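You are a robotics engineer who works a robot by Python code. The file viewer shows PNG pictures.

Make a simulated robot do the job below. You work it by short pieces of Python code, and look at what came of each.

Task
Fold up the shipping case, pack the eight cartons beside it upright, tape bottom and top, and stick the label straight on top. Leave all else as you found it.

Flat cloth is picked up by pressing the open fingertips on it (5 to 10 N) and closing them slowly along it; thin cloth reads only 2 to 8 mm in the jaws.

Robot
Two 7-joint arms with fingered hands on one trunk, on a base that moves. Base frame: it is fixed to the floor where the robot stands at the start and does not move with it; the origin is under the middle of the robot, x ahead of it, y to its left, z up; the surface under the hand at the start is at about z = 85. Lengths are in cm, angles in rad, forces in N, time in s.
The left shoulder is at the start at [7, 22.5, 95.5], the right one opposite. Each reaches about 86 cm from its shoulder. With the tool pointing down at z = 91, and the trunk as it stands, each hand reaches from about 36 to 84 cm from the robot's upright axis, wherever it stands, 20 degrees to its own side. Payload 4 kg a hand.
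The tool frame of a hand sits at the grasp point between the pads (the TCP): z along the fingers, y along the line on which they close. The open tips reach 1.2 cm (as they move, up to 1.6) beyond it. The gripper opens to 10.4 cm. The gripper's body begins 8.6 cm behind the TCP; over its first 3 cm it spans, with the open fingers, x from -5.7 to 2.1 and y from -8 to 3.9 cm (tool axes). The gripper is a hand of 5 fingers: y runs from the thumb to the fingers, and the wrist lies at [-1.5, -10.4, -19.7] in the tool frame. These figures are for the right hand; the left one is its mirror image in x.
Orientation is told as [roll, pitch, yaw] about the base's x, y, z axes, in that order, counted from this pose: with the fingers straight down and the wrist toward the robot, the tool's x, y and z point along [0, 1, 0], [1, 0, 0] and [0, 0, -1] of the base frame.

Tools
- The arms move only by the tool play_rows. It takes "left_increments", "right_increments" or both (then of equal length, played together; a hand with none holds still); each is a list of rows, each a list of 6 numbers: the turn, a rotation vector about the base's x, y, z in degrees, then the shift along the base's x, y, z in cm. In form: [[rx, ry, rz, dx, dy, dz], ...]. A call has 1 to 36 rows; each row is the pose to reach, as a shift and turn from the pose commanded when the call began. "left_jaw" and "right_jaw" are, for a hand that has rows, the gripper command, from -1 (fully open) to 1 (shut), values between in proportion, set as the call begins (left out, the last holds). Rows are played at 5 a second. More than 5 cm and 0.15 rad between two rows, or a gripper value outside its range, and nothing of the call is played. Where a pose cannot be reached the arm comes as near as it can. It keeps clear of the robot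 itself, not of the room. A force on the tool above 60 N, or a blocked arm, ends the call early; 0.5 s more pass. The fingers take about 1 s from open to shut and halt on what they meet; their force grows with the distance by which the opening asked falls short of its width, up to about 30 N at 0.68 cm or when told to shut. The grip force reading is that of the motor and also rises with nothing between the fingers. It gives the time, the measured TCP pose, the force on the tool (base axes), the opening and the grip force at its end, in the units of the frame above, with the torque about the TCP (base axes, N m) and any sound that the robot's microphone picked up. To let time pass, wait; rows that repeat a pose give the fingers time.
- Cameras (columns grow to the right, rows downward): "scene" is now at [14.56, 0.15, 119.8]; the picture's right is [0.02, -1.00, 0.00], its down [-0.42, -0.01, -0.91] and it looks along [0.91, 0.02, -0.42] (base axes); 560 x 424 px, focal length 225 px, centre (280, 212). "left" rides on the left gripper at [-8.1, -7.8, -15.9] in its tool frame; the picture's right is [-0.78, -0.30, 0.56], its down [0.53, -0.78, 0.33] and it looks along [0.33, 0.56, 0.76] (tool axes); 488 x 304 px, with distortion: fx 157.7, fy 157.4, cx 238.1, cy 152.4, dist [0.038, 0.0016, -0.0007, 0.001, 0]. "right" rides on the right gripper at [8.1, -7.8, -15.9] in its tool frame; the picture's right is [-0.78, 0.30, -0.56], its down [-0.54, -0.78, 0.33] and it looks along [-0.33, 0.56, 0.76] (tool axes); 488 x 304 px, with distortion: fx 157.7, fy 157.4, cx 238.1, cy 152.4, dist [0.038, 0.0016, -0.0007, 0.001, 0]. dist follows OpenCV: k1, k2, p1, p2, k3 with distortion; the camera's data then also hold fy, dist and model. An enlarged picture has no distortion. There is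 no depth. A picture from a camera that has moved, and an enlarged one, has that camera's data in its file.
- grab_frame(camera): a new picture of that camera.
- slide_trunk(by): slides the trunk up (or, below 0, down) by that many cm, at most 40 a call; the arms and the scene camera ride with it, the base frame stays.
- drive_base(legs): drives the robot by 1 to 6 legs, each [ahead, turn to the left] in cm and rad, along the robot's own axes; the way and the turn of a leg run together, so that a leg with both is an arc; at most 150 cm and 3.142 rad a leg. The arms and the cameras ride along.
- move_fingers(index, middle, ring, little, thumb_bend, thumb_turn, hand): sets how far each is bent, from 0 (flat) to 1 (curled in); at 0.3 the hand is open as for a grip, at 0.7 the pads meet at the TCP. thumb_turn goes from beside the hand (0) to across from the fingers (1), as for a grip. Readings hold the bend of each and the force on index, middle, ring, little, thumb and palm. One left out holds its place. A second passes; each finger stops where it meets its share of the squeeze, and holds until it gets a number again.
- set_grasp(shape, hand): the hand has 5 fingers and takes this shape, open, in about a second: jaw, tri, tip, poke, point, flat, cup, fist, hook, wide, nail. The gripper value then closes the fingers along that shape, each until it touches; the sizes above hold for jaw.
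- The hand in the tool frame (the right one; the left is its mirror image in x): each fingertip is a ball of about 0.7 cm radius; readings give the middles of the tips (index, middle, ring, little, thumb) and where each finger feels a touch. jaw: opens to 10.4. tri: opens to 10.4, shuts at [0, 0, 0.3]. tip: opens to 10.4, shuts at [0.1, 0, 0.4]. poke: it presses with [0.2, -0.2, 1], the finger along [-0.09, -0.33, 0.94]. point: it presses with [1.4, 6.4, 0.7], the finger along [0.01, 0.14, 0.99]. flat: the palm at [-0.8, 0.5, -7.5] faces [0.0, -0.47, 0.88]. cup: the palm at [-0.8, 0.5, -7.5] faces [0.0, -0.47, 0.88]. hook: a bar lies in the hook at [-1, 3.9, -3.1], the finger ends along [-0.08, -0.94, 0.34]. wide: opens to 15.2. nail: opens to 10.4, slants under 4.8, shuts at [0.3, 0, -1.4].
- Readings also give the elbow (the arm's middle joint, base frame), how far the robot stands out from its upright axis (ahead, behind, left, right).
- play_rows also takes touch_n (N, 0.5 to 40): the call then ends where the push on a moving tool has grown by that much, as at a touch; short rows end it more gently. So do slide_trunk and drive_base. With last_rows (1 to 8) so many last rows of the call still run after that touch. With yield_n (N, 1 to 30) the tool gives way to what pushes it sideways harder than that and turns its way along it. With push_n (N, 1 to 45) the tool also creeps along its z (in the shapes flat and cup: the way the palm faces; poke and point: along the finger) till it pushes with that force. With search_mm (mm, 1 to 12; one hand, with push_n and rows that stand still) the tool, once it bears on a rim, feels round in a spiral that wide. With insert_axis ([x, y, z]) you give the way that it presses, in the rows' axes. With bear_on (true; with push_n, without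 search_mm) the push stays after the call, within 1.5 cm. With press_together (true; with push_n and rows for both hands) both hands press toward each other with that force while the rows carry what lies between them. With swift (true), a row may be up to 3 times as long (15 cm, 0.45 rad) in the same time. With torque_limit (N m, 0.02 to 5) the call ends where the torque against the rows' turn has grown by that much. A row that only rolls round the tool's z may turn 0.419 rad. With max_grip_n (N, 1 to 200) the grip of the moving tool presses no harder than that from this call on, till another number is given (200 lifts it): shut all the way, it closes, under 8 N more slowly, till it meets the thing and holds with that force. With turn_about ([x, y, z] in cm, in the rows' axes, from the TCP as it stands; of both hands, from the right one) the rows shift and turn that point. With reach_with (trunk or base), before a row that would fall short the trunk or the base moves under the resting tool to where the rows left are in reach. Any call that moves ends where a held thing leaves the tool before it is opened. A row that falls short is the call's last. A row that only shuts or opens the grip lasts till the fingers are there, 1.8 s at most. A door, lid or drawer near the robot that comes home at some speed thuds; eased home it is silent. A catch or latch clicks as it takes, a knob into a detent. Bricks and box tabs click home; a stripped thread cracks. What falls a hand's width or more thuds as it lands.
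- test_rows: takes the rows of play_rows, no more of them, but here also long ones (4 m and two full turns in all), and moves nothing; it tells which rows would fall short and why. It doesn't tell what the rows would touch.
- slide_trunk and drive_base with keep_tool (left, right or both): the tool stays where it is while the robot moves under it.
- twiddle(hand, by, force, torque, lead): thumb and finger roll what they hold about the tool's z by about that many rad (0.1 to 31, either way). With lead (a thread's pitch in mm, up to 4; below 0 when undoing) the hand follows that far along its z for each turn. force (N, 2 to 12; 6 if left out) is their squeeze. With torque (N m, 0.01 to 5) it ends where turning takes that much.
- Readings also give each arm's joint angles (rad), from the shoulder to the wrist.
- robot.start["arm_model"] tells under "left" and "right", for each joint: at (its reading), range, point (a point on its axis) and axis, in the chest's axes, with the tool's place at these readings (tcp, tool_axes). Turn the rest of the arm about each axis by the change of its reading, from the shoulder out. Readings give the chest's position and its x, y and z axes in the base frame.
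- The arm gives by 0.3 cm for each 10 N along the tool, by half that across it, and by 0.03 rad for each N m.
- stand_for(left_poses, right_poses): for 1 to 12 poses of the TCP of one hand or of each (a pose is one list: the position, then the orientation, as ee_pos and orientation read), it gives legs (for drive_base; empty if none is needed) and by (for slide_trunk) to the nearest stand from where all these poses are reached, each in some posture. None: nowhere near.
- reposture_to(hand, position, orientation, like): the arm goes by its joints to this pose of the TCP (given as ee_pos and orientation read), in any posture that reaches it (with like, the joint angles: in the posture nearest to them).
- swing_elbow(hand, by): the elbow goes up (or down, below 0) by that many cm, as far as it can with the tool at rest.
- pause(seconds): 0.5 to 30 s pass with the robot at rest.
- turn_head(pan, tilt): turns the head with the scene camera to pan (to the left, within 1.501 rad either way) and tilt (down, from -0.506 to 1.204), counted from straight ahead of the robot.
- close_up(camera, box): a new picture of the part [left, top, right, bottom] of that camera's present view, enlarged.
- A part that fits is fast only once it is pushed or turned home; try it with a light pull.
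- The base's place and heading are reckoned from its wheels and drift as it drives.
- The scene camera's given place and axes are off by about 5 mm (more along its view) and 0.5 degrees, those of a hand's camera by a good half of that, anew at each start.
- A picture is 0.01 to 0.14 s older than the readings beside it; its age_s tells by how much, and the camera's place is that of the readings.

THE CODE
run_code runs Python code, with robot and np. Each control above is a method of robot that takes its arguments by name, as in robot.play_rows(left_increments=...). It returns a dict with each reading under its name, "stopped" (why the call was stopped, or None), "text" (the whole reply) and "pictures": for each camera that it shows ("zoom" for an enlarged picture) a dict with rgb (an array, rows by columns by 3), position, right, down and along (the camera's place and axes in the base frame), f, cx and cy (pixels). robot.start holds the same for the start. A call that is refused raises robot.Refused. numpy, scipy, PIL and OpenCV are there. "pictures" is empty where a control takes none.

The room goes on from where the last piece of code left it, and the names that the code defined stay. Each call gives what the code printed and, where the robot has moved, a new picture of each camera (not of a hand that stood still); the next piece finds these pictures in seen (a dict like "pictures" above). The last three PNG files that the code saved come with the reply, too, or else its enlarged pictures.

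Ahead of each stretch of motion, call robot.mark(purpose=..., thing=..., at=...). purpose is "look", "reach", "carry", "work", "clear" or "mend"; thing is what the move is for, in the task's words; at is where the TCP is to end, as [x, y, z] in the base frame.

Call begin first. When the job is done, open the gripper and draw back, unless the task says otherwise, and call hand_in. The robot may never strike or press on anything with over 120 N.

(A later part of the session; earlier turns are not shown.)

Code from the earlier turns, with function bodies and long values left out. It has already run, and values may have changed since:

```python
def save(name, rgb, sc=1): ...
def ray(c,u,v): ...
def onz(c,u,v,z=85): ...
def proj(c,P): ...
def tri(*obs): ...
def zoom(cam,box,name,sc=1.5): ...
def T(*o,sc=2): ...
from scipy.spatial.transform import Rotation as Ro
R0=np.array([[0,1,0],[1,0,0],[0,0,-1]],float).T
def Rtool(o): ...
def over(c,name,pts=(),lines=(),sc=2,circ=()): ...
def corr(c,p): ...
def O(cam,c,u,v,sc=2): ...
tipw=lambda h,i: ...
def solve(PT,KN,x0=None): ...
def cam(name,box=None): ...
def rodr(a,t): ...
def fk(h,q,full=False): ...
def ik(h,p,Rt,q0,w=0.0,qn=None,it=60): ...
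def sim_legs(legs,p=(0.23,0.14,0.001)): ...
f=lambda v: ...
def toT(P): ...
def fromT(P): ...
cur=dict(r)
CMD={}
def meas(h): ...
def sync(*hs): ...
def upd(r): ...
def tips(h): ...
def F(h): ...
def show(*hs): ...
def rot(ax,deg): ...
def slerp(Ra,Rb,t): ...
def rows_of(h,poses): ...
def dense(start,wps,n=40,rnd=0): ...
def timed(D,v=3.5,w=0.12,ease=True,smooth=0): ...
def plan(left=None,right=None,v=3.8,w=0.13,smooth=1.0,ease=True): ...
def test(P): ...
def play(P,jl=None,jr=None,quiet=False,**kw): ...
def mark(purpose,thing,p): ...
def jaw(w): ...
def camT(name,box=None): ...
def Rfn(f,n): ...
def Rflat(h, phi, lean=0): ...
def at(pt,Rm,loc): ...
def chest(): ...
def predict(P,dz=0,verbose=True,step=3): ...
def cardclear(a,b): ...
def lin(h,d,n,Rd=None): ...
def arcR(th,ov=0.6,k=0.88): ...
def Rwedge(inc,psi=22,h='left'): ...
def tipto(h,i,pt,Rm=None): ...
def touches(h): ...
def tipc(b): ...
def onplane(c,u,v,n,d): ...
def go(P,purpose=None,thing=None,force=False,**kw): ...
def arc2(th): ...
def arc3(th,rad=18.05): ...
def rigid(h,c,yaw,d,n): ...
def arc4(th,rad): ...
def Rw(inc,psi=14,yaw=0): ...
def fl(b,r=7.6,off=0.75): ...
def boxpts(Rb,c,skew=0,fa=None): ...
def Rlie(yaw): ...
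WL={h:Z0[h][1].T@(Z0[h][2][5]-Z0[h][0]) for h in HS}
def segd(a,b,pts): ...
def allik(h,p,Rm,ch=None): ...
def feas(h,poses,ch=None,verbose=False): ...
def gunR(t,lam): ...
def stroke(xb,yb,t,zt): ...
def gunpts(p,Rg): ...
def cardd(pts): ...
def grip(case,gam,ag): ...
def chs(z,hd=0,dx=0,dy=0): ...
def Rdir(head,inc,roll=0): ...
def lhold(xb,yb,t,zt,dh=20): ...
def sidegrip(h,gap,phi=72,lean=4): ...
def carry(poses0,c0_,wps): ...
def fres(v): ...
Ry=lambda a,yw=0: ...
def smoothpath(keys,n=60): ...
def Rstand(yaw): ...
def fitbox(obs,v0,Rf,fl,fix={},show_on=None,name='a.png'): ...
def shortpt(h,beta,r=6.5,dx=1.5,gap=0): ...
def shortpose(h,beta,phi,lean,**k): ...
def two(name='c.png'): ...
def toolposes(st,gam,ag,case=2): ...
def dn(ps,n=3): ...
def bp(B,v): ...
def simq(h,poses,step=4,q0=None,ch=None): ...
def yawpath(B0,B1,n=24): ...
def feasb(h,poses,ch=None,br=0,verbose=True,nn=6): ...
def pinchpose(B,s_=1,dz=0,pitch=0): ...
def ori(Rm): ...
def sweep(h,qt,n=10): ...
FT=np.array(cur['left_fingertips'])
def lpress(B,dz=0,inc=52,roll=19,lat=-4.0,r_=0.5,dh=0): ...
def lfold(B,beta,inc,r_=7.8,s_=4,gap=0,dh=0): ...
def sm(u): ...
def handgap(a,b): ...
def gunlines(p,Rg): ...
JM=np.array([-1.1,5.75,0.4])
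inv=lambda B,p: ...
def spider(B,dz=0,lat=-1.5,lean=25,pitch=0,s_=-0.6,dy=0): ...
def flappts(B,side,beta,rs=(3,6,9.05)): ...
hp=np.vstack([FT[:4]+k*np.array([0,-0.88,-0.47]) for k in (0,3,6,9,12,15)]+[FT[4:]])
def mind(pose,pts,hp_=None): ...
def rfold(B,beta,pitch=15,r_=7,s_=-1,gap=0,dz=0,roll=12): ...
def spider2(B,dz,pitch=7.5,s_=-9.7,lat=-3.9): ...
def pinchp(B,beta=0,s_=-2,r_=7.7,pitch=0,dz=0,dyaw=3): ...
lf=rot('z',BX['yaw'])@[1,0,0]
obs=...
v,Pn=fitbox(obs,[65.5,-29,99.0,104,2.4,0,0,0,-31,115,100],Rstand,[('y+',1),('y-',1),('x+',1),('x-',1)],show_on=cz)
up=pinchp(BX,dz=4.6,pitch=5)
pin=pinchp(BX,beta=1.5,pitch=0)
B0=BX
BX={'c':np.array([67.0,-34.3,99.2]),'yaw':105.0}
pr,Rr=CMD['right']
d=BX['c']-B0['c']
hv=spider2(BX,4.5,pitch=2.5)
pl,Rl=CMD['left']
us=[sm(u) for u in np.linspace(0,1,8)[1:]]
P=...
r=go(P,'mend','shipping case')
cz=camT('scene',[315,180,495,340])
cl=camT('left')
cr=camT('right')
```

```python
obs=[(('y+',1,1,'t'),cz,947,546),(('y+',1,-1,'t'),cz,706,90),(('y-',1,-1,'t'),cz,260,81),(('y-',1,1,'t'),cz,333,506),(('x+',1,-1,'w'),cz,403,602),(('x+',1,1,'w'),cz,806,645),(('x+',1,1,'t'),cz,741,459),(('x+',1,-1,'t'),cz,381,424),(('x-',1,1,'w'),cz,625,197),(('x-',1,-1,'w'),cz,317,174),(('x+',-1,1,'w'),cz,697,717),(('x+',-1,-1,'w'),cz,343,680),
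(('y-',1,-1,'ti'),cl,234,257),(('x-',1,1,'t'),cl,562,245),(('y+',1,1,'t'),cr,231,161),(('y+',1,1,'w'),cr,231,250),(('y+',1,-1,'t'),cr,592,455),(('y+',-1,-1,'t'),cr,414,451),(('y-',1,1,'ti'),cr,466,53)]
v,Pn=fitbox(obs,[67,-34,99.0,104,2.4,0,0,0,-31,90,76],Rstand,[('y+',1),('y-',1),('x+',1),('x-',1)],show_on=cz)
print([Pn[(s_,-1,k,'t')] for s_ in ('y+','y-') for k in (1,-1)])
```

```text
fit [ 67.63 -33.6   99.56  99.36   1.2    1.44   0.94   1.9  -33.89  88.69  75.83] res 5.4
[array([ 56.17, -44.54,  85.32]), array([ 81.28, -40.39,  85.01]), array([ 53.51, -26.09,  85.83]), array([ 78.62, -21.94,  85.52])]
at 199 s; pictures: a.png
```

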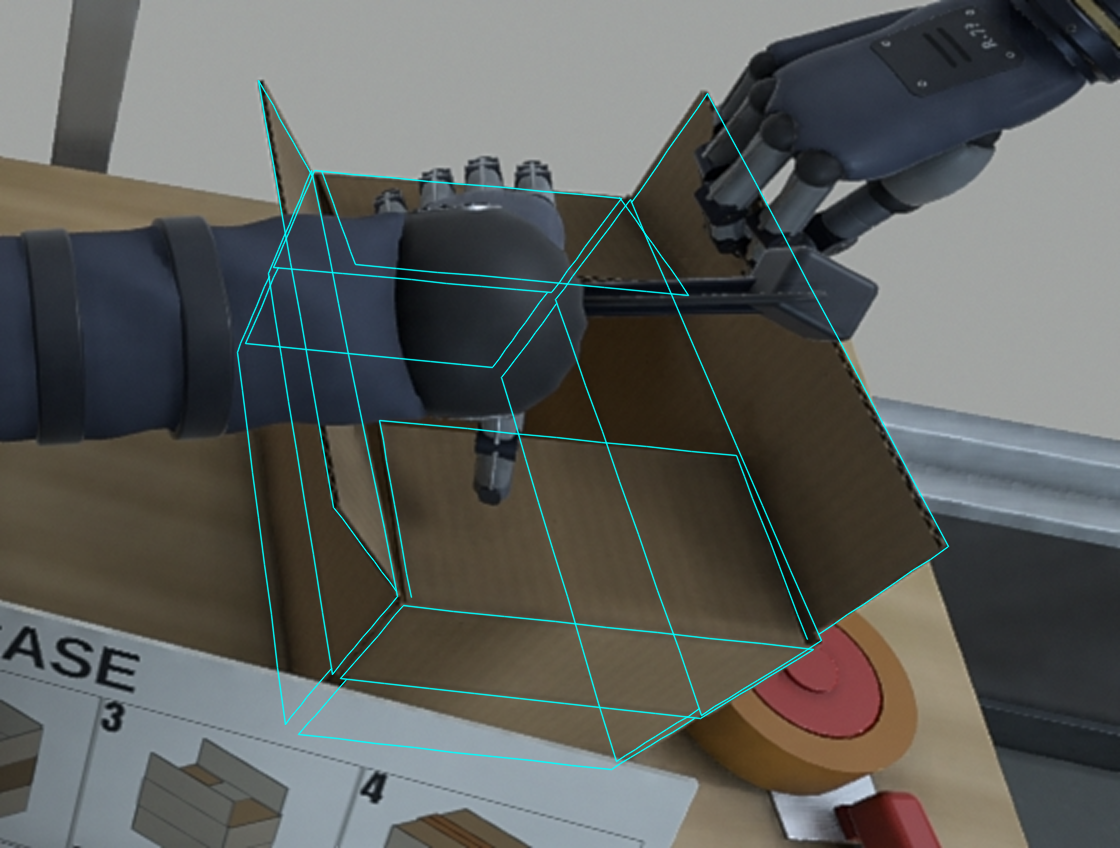

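```python
BX={'c':np.array([66.85,-33.9,99.2]),'yaw':103.5}
pr,Rr=CMD['right']; lf=rot('z',BX['yaw'])@[1,0,0]; sx=rot('z',BX['yaw'])@[0,1,0]
PP0=pr+Rr@[0,-0.2,0.3]+[0,0,-0.3]; RP0=rot('z',5.5)@Rr
def pfold(beta,pitch,ov,r_=7.7):
    b=np.radians(beta); b0=np.radians(2)
    return at(PP0+lf*r_*(np.sin(b)-np.sin(b0))+[0,0,-r_*(np.cos(b0)-np.cos(b))-ov],Ro.from_rotvec(sx*np.radians(-pitch)).as_matrix()@RP0,[0,-0.2,0.3])
print(inv(BX,pfold(2,0,0)[0]),inv(BX,pfold(32,-18,0)[0]),inv(BX,pfold(32,-18,0)[0]+pfold(32,-18,0)[1]@WL['right']))
e0=pfold(2,0,0); pl,Rl=CMD['left']; l1=spider2(BX,2.5,pitch=2.5)
PR=[(pr+(e0[0]-pr)*u,slerp(Rr,e0[1],u)) for u in (0.35,0.75,1.0)]+[e0,pfold(2,0,0.1),pfold(2,0,0.3)]
PL=[(pl+(l1[0]-pl)*u,slerp(Rl,l1[1],u)) for u in (0.25,0.6,1.0)]+[spider2(BX,z,pitch=2.5) for z in (1.2,0.2,-0.5)]
for b in (6,11,16,22,27,32): PR.append(pfold(b,-(b-2)*0.6,0.45)); PL.append(PL[-1])
P={'right':PR,'left':PL}; print(test(P),[round(handgap(a,b),1) for a,b in zip(PL,PR)]); _=predict(P,step=6)
```

```text
[-2.21  9.15 12.8 ] [-2.21  5.26 11.56] [-5.46  8.72 33.42]
every row is in reach [np.float64(8.2), np.float64(8.5), np.float64(8.9), np.float64(9.6), np.float64(10.1), np.float64(10.3), np.float64(9.5), np.float64(8.6), np.float64(7.6), np.float64(6.4), np.float64(5.3), np.float64(4.3)]
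r 5 e0.0 el [ 46.72 -59.35 133.71] wr [ 76.63 -51.29 131.42] card 22.5 [ 1.21  1.14 -1.26  1.26  2.08 -1.57 -1.67]
r 11 e0.0 el [ 48.23 -58.07 134.04] wr [ 74.19 -41.1  132.17] card 22.1 [ 1.27  1.09 -1.35  1.51  1.78 -1.49 -1.34]
l 5 e0.0 el [ 43.62   7.23 121.64] wr [ 54.55 -21.81 120.1 ] card 3.8 [ 1.01 -0.21 -1.54  1.29  0.39 -1.02  1.56]
l 11 e0.0 el [ 43.62   7.23 121.64] wr [ 54.55 -21.81 120.1 ] card 3.8 [ 1.01 -0.21 -1.54  1.29  0.39 -1.02  1.56]
at 199 s; pictures: scene
```

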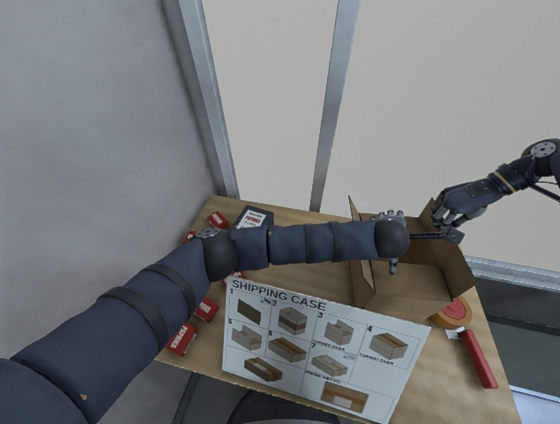

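```python
r=go(P,'work','long flap of the shipping case',jr=1.0,max_grip_n=22)
cz=camT('scene',[315,180,495,340]); over(cz,'b.png'); cl=camT('left'); cr=camT('right'); two(); print([None if t is None else inv(BX,t) for t in touches('right')])
```

```text
r p [ 70.15 -38.41 111.12] err [-0.08  0.08  0.81] 0.6deg F [-2.9  -1.78 13.  ] w 0.0 ff [12.6, 4.5, 3.5, 0.0, 27.2, 0.0] el [ 48.36 -58.43 134.88] q [1.314, 1.094, -1.382, 1.517, 1.789, -1.489, -1.337]
l p [ 65.52 -31.48 103.44] err [0.06 0.12 0.24] 0.4deg F [-0.74  1.12  3.6 ] w 15.78 ff [0.0, 0.1, 1.0, 0.3, 2.0, 0.0] el [ 43.99   7.33 121.72] q [1.018, -0.208, -1.546, 1.297, 0.393, -1.018, 1.56]
[array([-1.29,  5.31, 11.74]), array([-3.17,  5.18, 11.85]), array([-4.74,  5.09, 12.  ]), None, array([-2.05,  5.63, 11.77])]
at 201 s; pictures: scene, right, left, b.png, c.png
```

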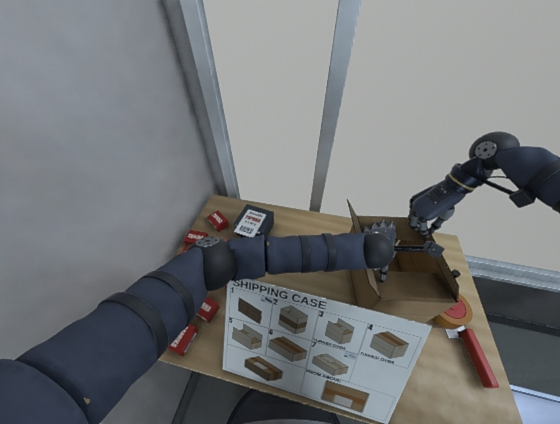

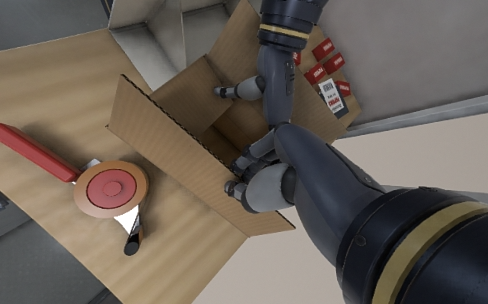

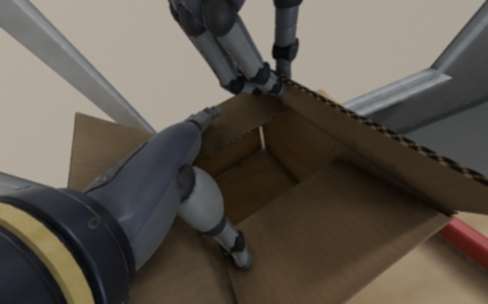

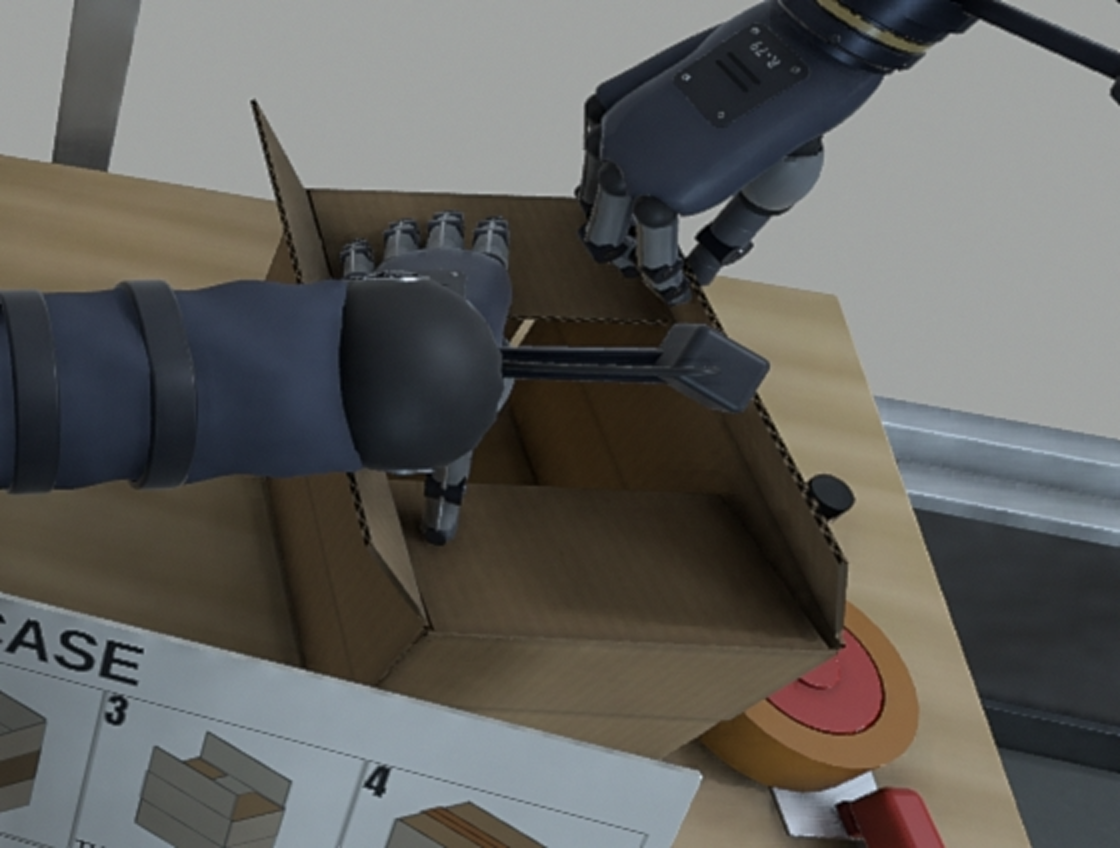

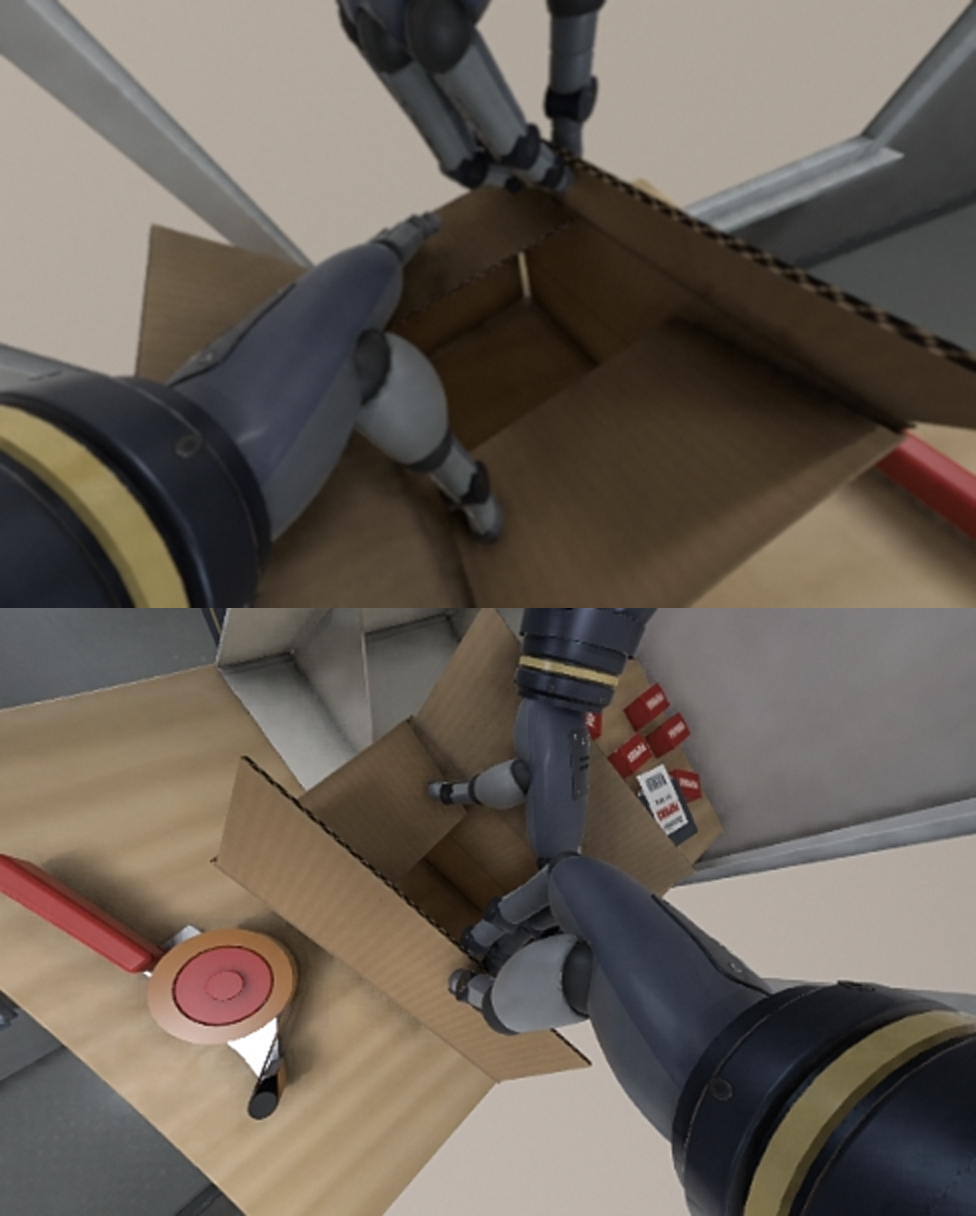

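```python
obs=[(('y+',1,1,'t'),cz,847,562),(('y-',1,-1,'t'),cz,251,100),(('y-',1,1,'t'),cz,366,547),(('x+',1,-1,'w'),cz,429,631),(('x+',1,1,'w'),cz,836,650),(('x+',1,1,'t'),cz,722,494),(('x-',1,-1,'w'),cz,310,189),(('x+',-1,1,'w'),cz,725,722),(('y-',-1,-1,'w'),cz,267,277),
(('y-',1,-1,'ti'),cl,153,226),(('y+',1,1,'t'),cr,242,150),(('y+',1,1,'w'),cr,213,253),(('y+',1,-1,'t'),cr,589,457),(('y+',1,-1,'w'),cr,497,473)]
v,Pn=fitbox(obs,[67,-34,99.0,104,2.4,0,0,35,-31,105],Rstand,[('y+',1),('y-',1),('x+',1)],show_on=cz)
BX={'c':np.array([v[0],v[1],99.2]),'yaw':v[3]}
print(inv(BX,meas('right')[0]))
LT=np.array(cur['left_fingertips']); pl,Rl=CMD['left']
pre=lfold(BX,-32,22,r_=7.6,s_=4,gap=1.8,dh=-8)
ta=pl+Rl@FT[1]; tb=pre[0]+pre[1]@FT[1]
keys=[ta+[0,0,5],ta+[0,0,10.5]+lf*2,ta*0.55+tb*0.45+[0,0,9.5],tb+[0,0,5]+lf*2,tb]
Kp=smoothpath(keys,49); DL=[at(k,slerp(Rl,pre[1],sm(np.clip((i-3)/40,0,1))),FT[1]) for i,k in enumerate(Kp)]
hp2=np.vstack([hp[:-1],LT[4:],LT[4:]*0.6+np.array([0,-4,-9])*0.4])
print([mind(x,flappts(BX,'L',-32),hp2) for x in DL[::4]]); q=simq('left',DL[::3],step=4)
print([round(handgap(a,pfold(32+33*sm(np.clip((i-2)/9,0,1)),-18-16*sm(np.clip((i-2)/9,0,1)),0.2)),1) for i,a in enumerate(DL[::4])])
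```

```text
fit [ 66.87 -33.92  99.43 103.1    1.92   1.26   0.26  30.89 -34.24 107.82] res 3.8
[-2.18  5.12 11.92]
[np.float64(3.0), np.float64(4.4), np.float64(4.4), np.float64(2.5), np.float64(1.4), np.float64(4.8), np.float64(4.7), np.float64(4.3), np.float64(3.6), np.float64(4.2), np.float64(3.6), np.float64(3.0), np.float64(3.1)]
l 3 e0.0 el [ 45.77  10.67 125.97] wr [ 54.73 -18.86 129.56] card 8.1 [ 1.17 -0.13 -1.44  1.5   0.57 -1.14  1.44]
l 7 e0.0 el [ 44.74  20.93 128.79] wr [ 55.02  -8.36 130.13] card 12.2 [ 1.27  0.18 -1.5   1.73  0.92 -0.87  0.85]
l 11 e0.0 el [ 39.6   31.12 132.2 ] wr [ 54.38   3.9  129.67] card 13.5 [ 1.36  0.54 -1.6   1.9   1.56 -0.73 -0.2 ]
l 15 e0.0 el [ 40.21  29.67 130.15] wr [ 57.6    4.21 126.29] card 11.5 [ 1.29  0.48 -1.59  1.73  1.73 -0.81 -0.64]
l 16 e0.0 el [ 40.74  28.61 129.3 ] wr [ 57.87   3.09 124.74] card 10.2 [ 1.27  0.45 -1.61  1.7   1.7  -0.79 -0.64]
[np.float64(1.7), np.float64(1.9), np.float64(3.1), np.float64(4.7), np.float64(6.4), np.float64(8.4), np.float64(10.6), np.float64(13.9), np.float64(17.8), np.float64(19.0), np.float64(18.0), np.float64(17.1), np.float64(15.7)]
at 201 s; pictures: a.png
```

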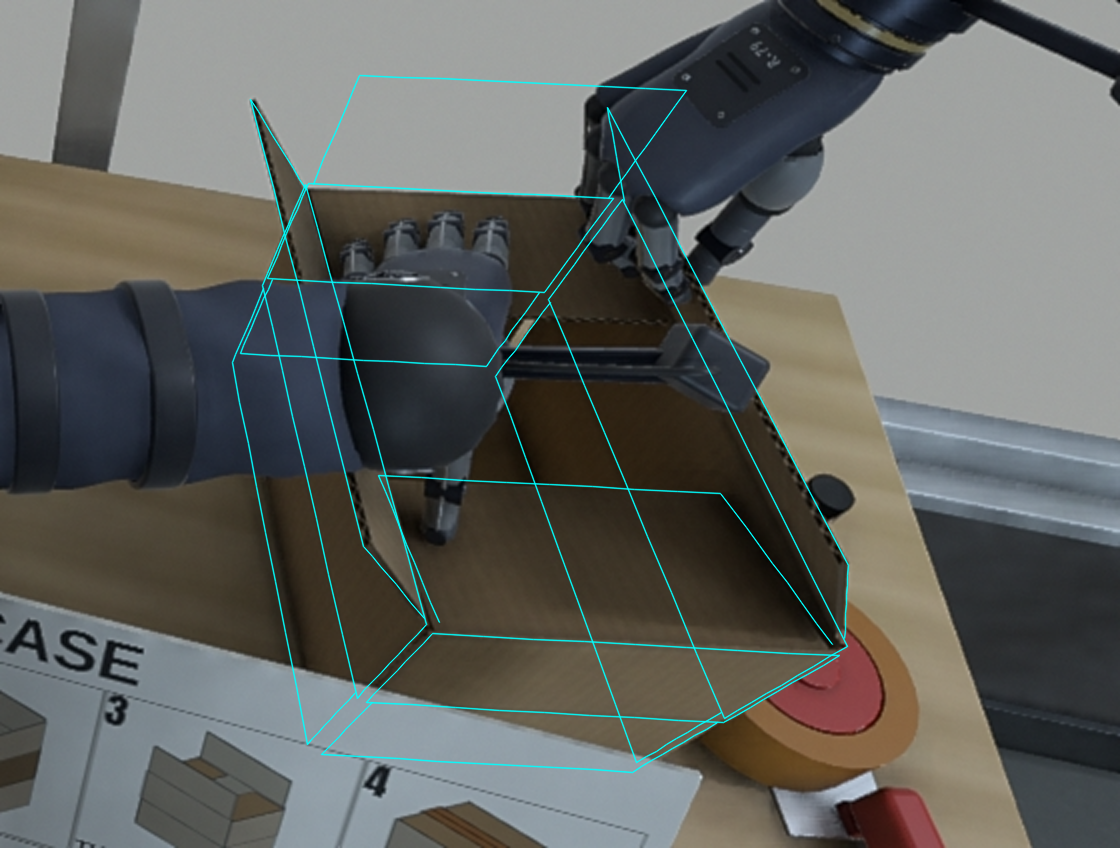

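```python
pl,Rl=CMD['left']
r=go({'left':[(pl+[0,0,z],Rl) for z in (1.2,3.2,5.0)]},'clear','short flaps of the shipping case',quiet=True); print(r['stopped'])
pl,Rl=CMD['left']; t0_=pl+Rl@FT[1]
keys=[t0_,ta+[0,0,11.5]+lf*1.2,ta*0.62+tb*0.38+[0,0,11.5],tb+[0,0,6.5]+lf*1.5,tb]
Kp=smoothpath(keys,49); DL=[at(k,slerp(Rl,pre[1],sm(np.clip((i-4)/40,0,1))),FT[1]) for i,k in enumerate(Kp)]
print([mind(x,flappts(BX,'L',-32),hp2) for x in DL[::3]])
DR=[pfold(32+34*u,-18-17*u,0.45-0.15*u) for u in [sm(np.clip((i-9)/36,0,1)) for i in range(49)]]
P=timed({'left':DL,'right':DR},v=3.5,w=0.135); print(len(P['left']),min(handgap(a,b) for a,b in zip(P['left'],P['right'])))
r=go(P,'work','long flaps of the shipping case')
cz=camT('scene',[315,180,495,340]); over(cz,'b.png'); cl=camT('left'); cr=camT('right'); two(); print([None if t is None else inv(BX,t) for t in touches('right')])
```

```text
stopped in row 3 (left hand): the held thing left the tool; the commanded pose is now the measured one
[np.float64(0.9), np.float64(2.7), np.float64(4.8), np.float64(5.1), np.float64(4.0), np.float64(2.3), np.float64(2.7), np.float64(5.3), np.float64(6.5), np.float64(6.3), np.float64(5.5), np.float64(4.9), np.float64(4.8), np.float64(4.0), np.float64(3.0), np.float64(2.5), np.float64(3.1)]
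16 1.6397154244344518
l p [ 57.5   -9.24 106.23] err [ 0.01  0.23 -0.01] 0.3deg F [ 0.18 -0.13  0.3 ] w 15.62 ff [0.0, 0.0, 0.0, 0.0, 0.0, 0.1] el [ 40.31  28.76 128.66] q [1.232, 0.454, -1.569, 1.702, 1.663, -0.815, -0.63]
r p [ 69.69 -35.37 108.05] err [0.16 0.2  1.08] 0.8deg F [-1.89 -1.13  8.5 ] w 0.0 ff [17.2, 4.1, 4.7, 0.1, 32.6, 0.1] el [ 51.17 -54.46 133.59] q [1.323, 0.948, -1.489, 1.618, 1.496, -1.522, -1.052]
[array([-1.34,  2.24,  8.61]), array([-3.54,  2.02,  8.7 ]), array([-5.09,  1.82,  8.94]), None, array([-2.45,  2.73,  8.88])]
at 206 s; pictures: scene, right, left, b.png, c.png
```

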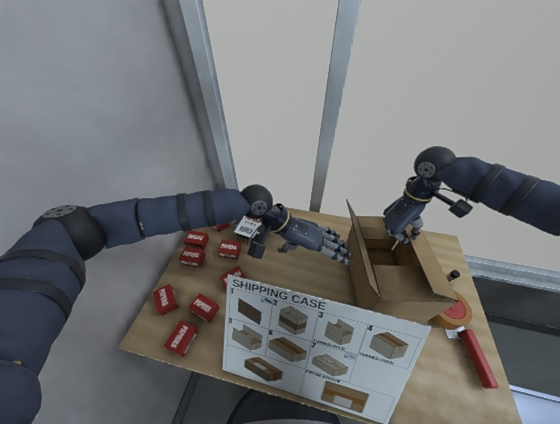

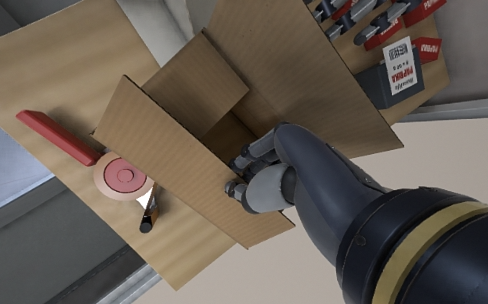

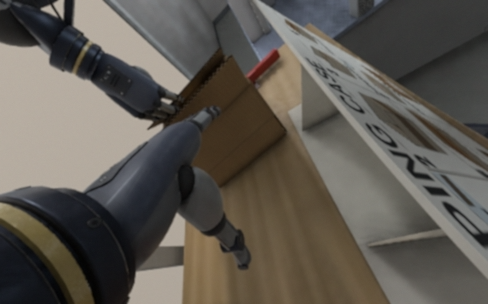

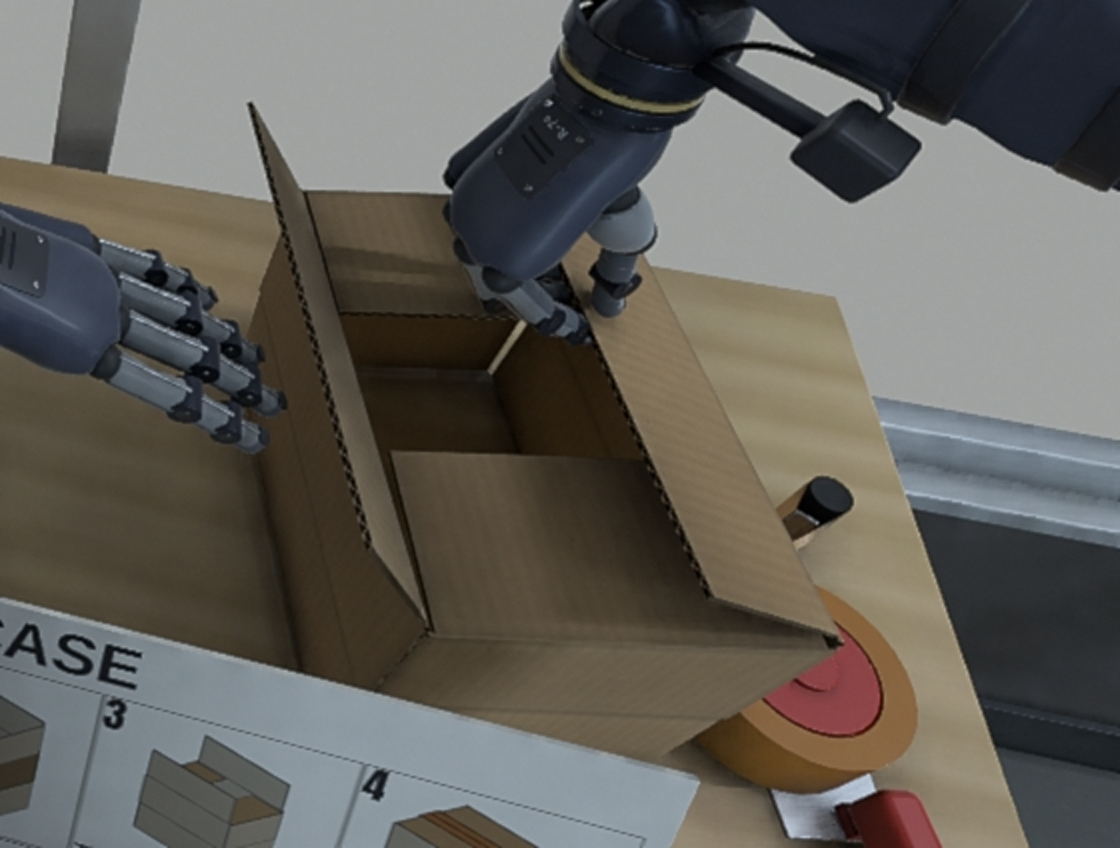

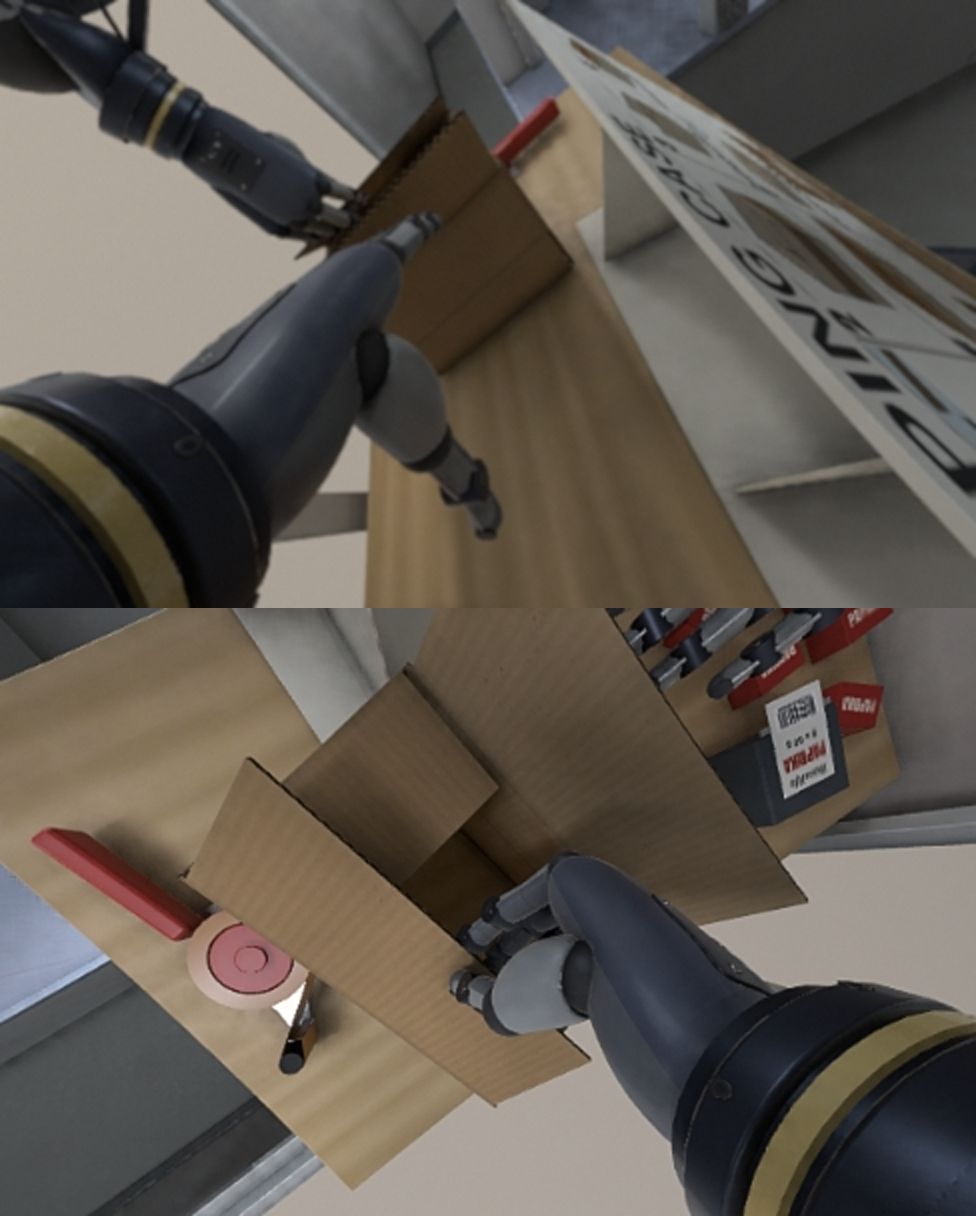

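```python
sync('right'); pr,Rr=CMD['right']
def rf2(lat,z,pitch,s_=-2,roll=6):
    return at(bp(BX,[s_,lat,z]),rot('z',BX['yaw']+2)@rot('y',-pitch)@rot('x',-roll)@R0,JM)
print(inv(BX,pr+Rr@JM))
e=rfold(BX,24,pitch=12,r_=6.9,s_=-2,gap=2.0,roll=6); print(inv(BX,e[0]+e[1]@JM))
keys=[(-2.6,5.8,-35,0),(-1.2,9.5,-28,1),(1.0,13.6,-18,2),(4.0,15.9,-7,4),(7.6,15.8,4,5),(9.2,13.8,10,6),(9.0,12.6,12,6)]
D=[rf2(k[0],k[1],k[2],s_=-3.2+1.2*k[3]/6,roll=k[3]) for k in smoothpath(keys,50)]
off=pr-D[0][0]; print(off); D=[(p+off*max(0,1-i/15),slerp(Rr,Rm,min(1,i/10))) for i,(p,Rm) in enumerate(D)]
P=timed({'right':D},v=2.6,w=0.12); P['right']=[(pr,Rr),(pr+[0,0,0.3],Rr)]+P['right']
print(np.array([np.r_[inv(BX,a+b@JM)[1:],inv(BX,a+b@[0,-6,0.2])[1:]] for a,b in P['right']])); print(test(P))
```

```text
[-2.49 -2.48  5.13]
[-2.    8.96 12.62]
[ 0.19 -0.1  -0.58]
[[-2.48  5.13  6.97 12.12]
 [-2.48  5.43  6.97 12.42]
 [-2.    6.43  7.59 13.3 ]
 [-1.17  8.81  8.94 14.89]
 [-0.44 10.96 10.2  16.  ]
 [ 0.81 13.36 11.92 17.3 ]
 [ 2.45 15.15 13.92 17.81]
 [ 4.29 15.9  15.99 17.26]
 [ 6.43 15.86 18.21 15.89]
 [ 8.35 15.35 20.07 14.11]
 [ 9.2  13.52 20.8  11.45]
 [ 9.   12.6  20.54 10.24]]
every row is in reach
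at 206 s; pictures: scene
```

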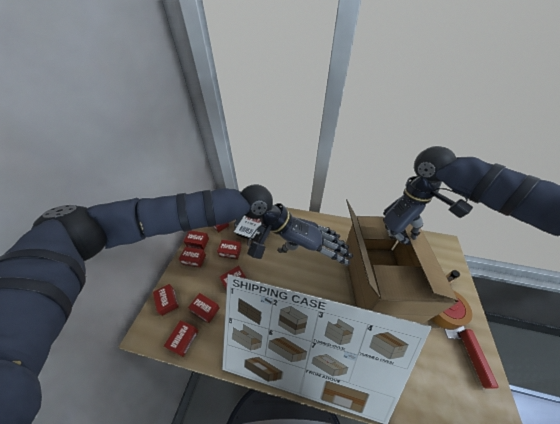

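```python
P['right']=[(pr,Rr)]+P['right']
r=go(P,'reach','long flap of the shipping case',jr=-1.0,max_grip_n=200)
cz=camT('scene',[315,180,495,340]); over(cz,'b.png'); cl=camT('left'); cr=camT('right'); two()
```

```text
r p [ 71.24 -48.05 110.63] err [ 0.   -0.04 -0.25] 0.3deg F [-0.9   0.04  0.3 ] w 10.0 ff [0.1, 0.0, 0.0, 0.0, 0.1, 0.0] el [ 44.14 -61.2  133.46] q [1.094, 1.234, -1.248, 1.058, 2.358, -1.541, -1.922]
at 211 s; pictures: scene, right, b.png, c.png
```

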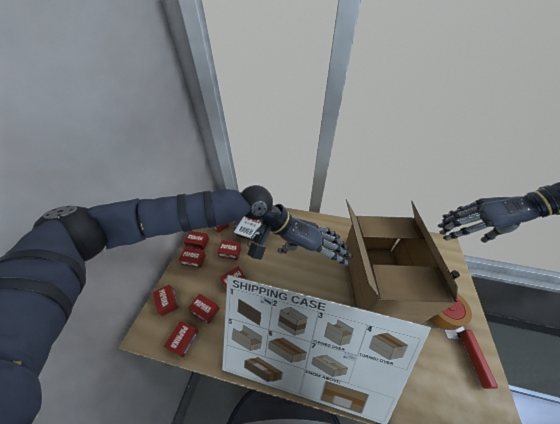

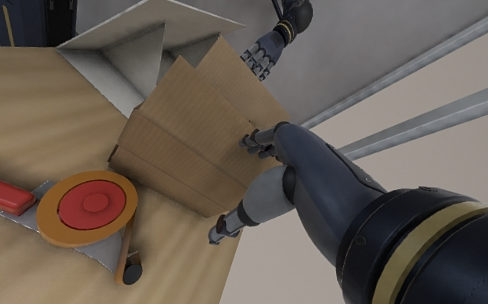

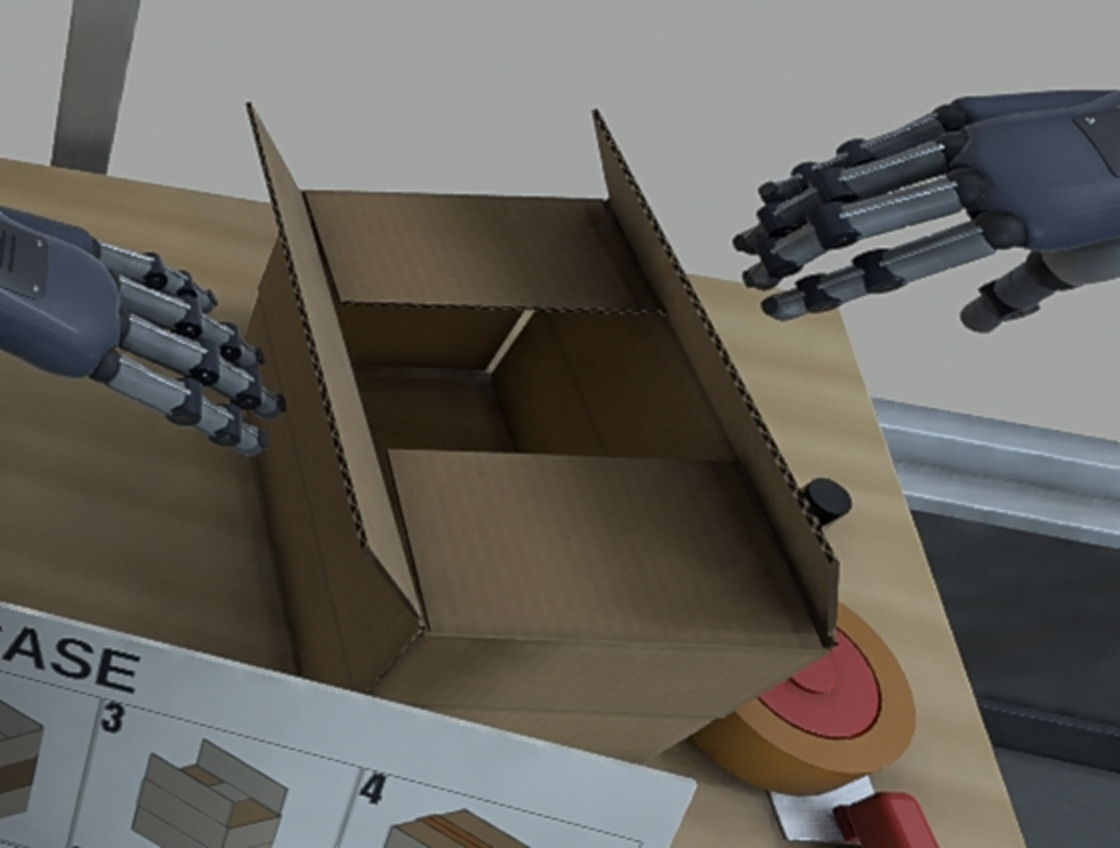

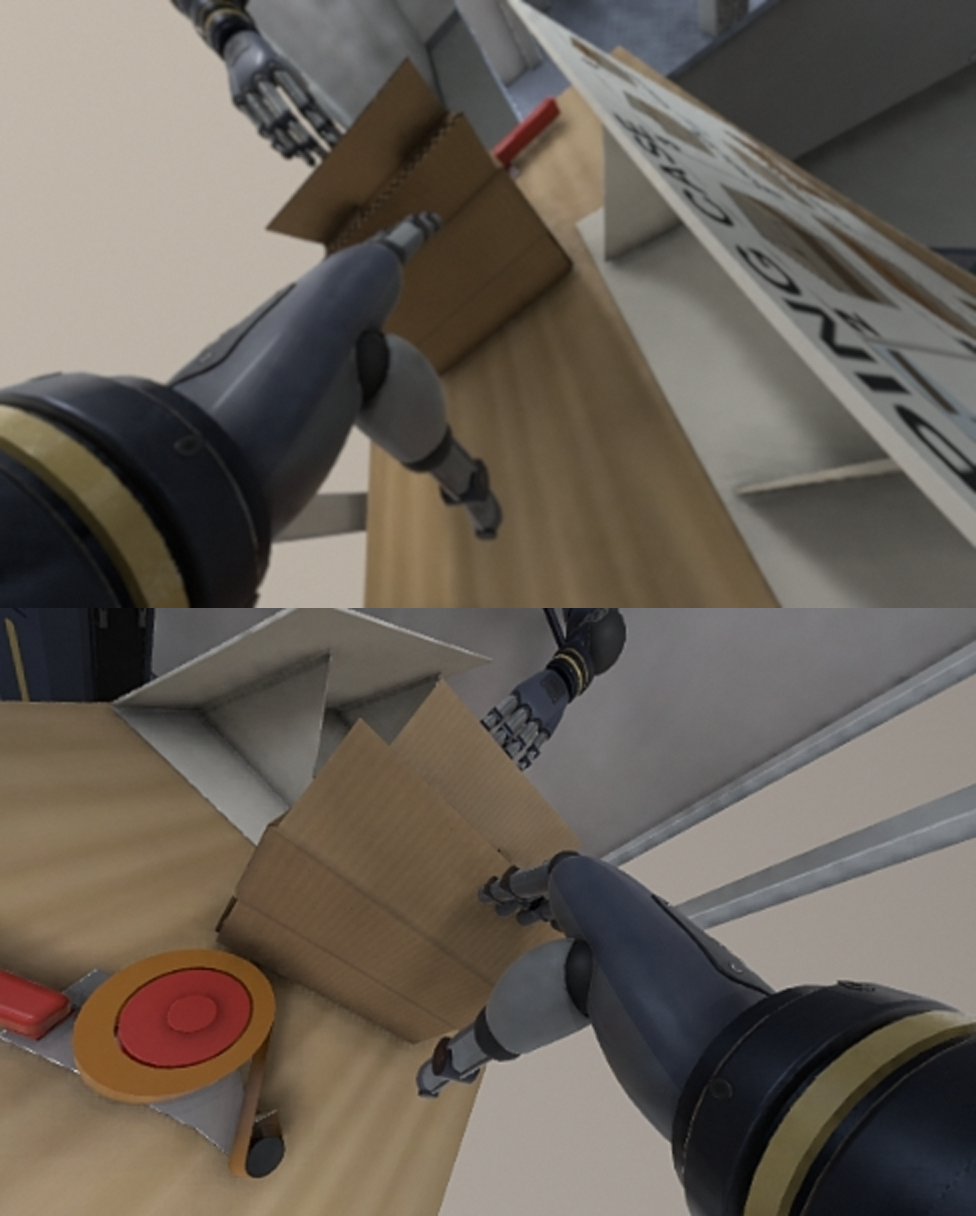

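```python
obs=[(('y+',1,1,'t'),cz,838,562),(('y+',1,-1,'t'),cz,598,110),(('y-',1,-1,'t'),cz,247,102),(('y-',1,1,'t'),cz,362,546),(('x+',1,-1,'w'),cz,424,632),(('x+',1,1,'w'),cz,828,648),(('x+',1,-1,'t'),cz,388,450),(('x-',1,-1,'t'),cz,341,302),(('x-',1,-1,'w'),cz,305,190),(('x+',-1,1,'w'),cz,718,717),(('y-',-1,-1,'w'),cz,262,279),
(('y+',1,1,'ti'),cl,409,59),(('y+',1,-1,'ti'),cl,266,229),(('y-',1,1,'t'),cl,459,113),(('y+',1,1,'t'),cr,359,110),(('y+',1,1,'w'),cr,275,218),(('y+',-1,1,'w'),cr,237,290),(('y-',1,1,'ti'),cr,441,68)]
v,Pn=fitbox(obs,[67,-34,99.0,104,2.4,0,0,30,-31,90,88],Rstand,[('y+',1),('y-',1),('x+',1),('x-',1)],show_on=cz)
BX={'c':np.array([v[0],v[1],99.25]),'yaw':v[3]}
print('feet',inv(BX,onz(cr,221/2,333/2,85)),inv(BX,onz(cr,415/2,434/2,85)),inv(BX,onz(cl,571/2,268/2,85)))
```

```text
fit [ 67.35 -33.88  99.3  103.39   2.07   0.69  -0.02  30.48 -32.17  93.56  85.24] res 2.9
feet [ 12.79   9.25 -14.25] [-12.36   9.04 -14.25] [ 12.33  -8.5  -14.25]
at 211 s; pictures: a.png
```

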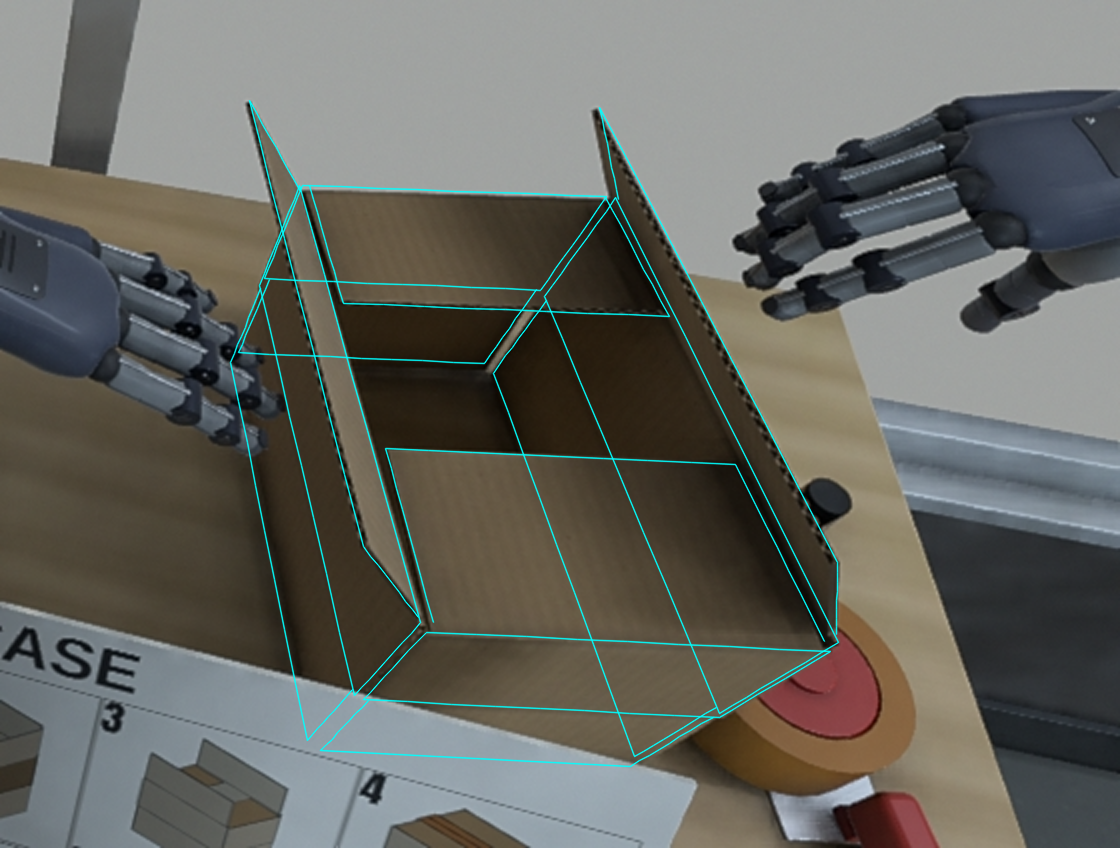

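```python
def rf(b,r_,dz=0,gap=0): return rfold(BX,b,pitch=12+8*np.clip((b-30)/60,0,1),r_=r_,s_=-1.8,gap=gap,dz=dz,roll=4)
def lfo(b,r_=7.7,gap=0,dz=0,inc=22,s_=3.5):
    p,Rm=lfold(BX,b,inc,r_=r_,s_=s_,gap=gap,dh=-6); return (p+[0,0,dz],Rm)
PR=[rf(30,6.9,gap=1.5),rf(30,6.9,gap=0.3)]+[rf(b,r_) for b,r_ in ((35,6.9),(43,6.7),(52,6.5),(62,6.3),(72,6.15),(82,6.05),(89,6.0))]+[rf(90,6.0,dz=-0.45),rf(90,6.0,dz=-0.8)]
PL=[lfo(-32,gap=1.1),lfo(-32,gap=0.3)]+[lfo(b) for b in (-30,-27,-23,-19,-15,-12,-10,-9,-8)]
r=go({'right':PR,'left':PL},'work','long flaps of the shipping case')
cz=camT('scene',[315,180,495,340]); over(cz,'b.png'); print([None if t is None else inv(BX,t) for t in touches('right')+touches('left')])
```

```text
r p [ 69.86 -42.22 103.01] err [-0.12 -0.2   0.12] 1.4deg F [-0.63 -2.13  8.9 ] w 10.42 ff [3.5, 4.8, 0.1, 0.1, 0.0, 0.0] el [ 45.14 -59.21 129.63] q [0.929, 1.122, -1.281, 1.009, 2.532, -1.426, -2.025]
l p [ 59.1  -13.43 108.81] err [ 0.12  0.23 -0.01] 0.2deg F [ 0.04  2.93 -1.2 ] w 15.62 ff [0.0, 2.6, 0.0, 0.0, 0.0, 0.0] el [ 42.86  25.63 129.71] q [1.279, 0.34, -1.553, 1.656, 1.616, -0.824, -0.487]
[array([0.04, 3.15, 5.13]), array([-1.42,  2.42,  5.11]), None, None, None, None, array([  2.99, -10.87,  12.  ]), None, None, None]
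at 214 s; pictures: scene, right, left, b.png
```

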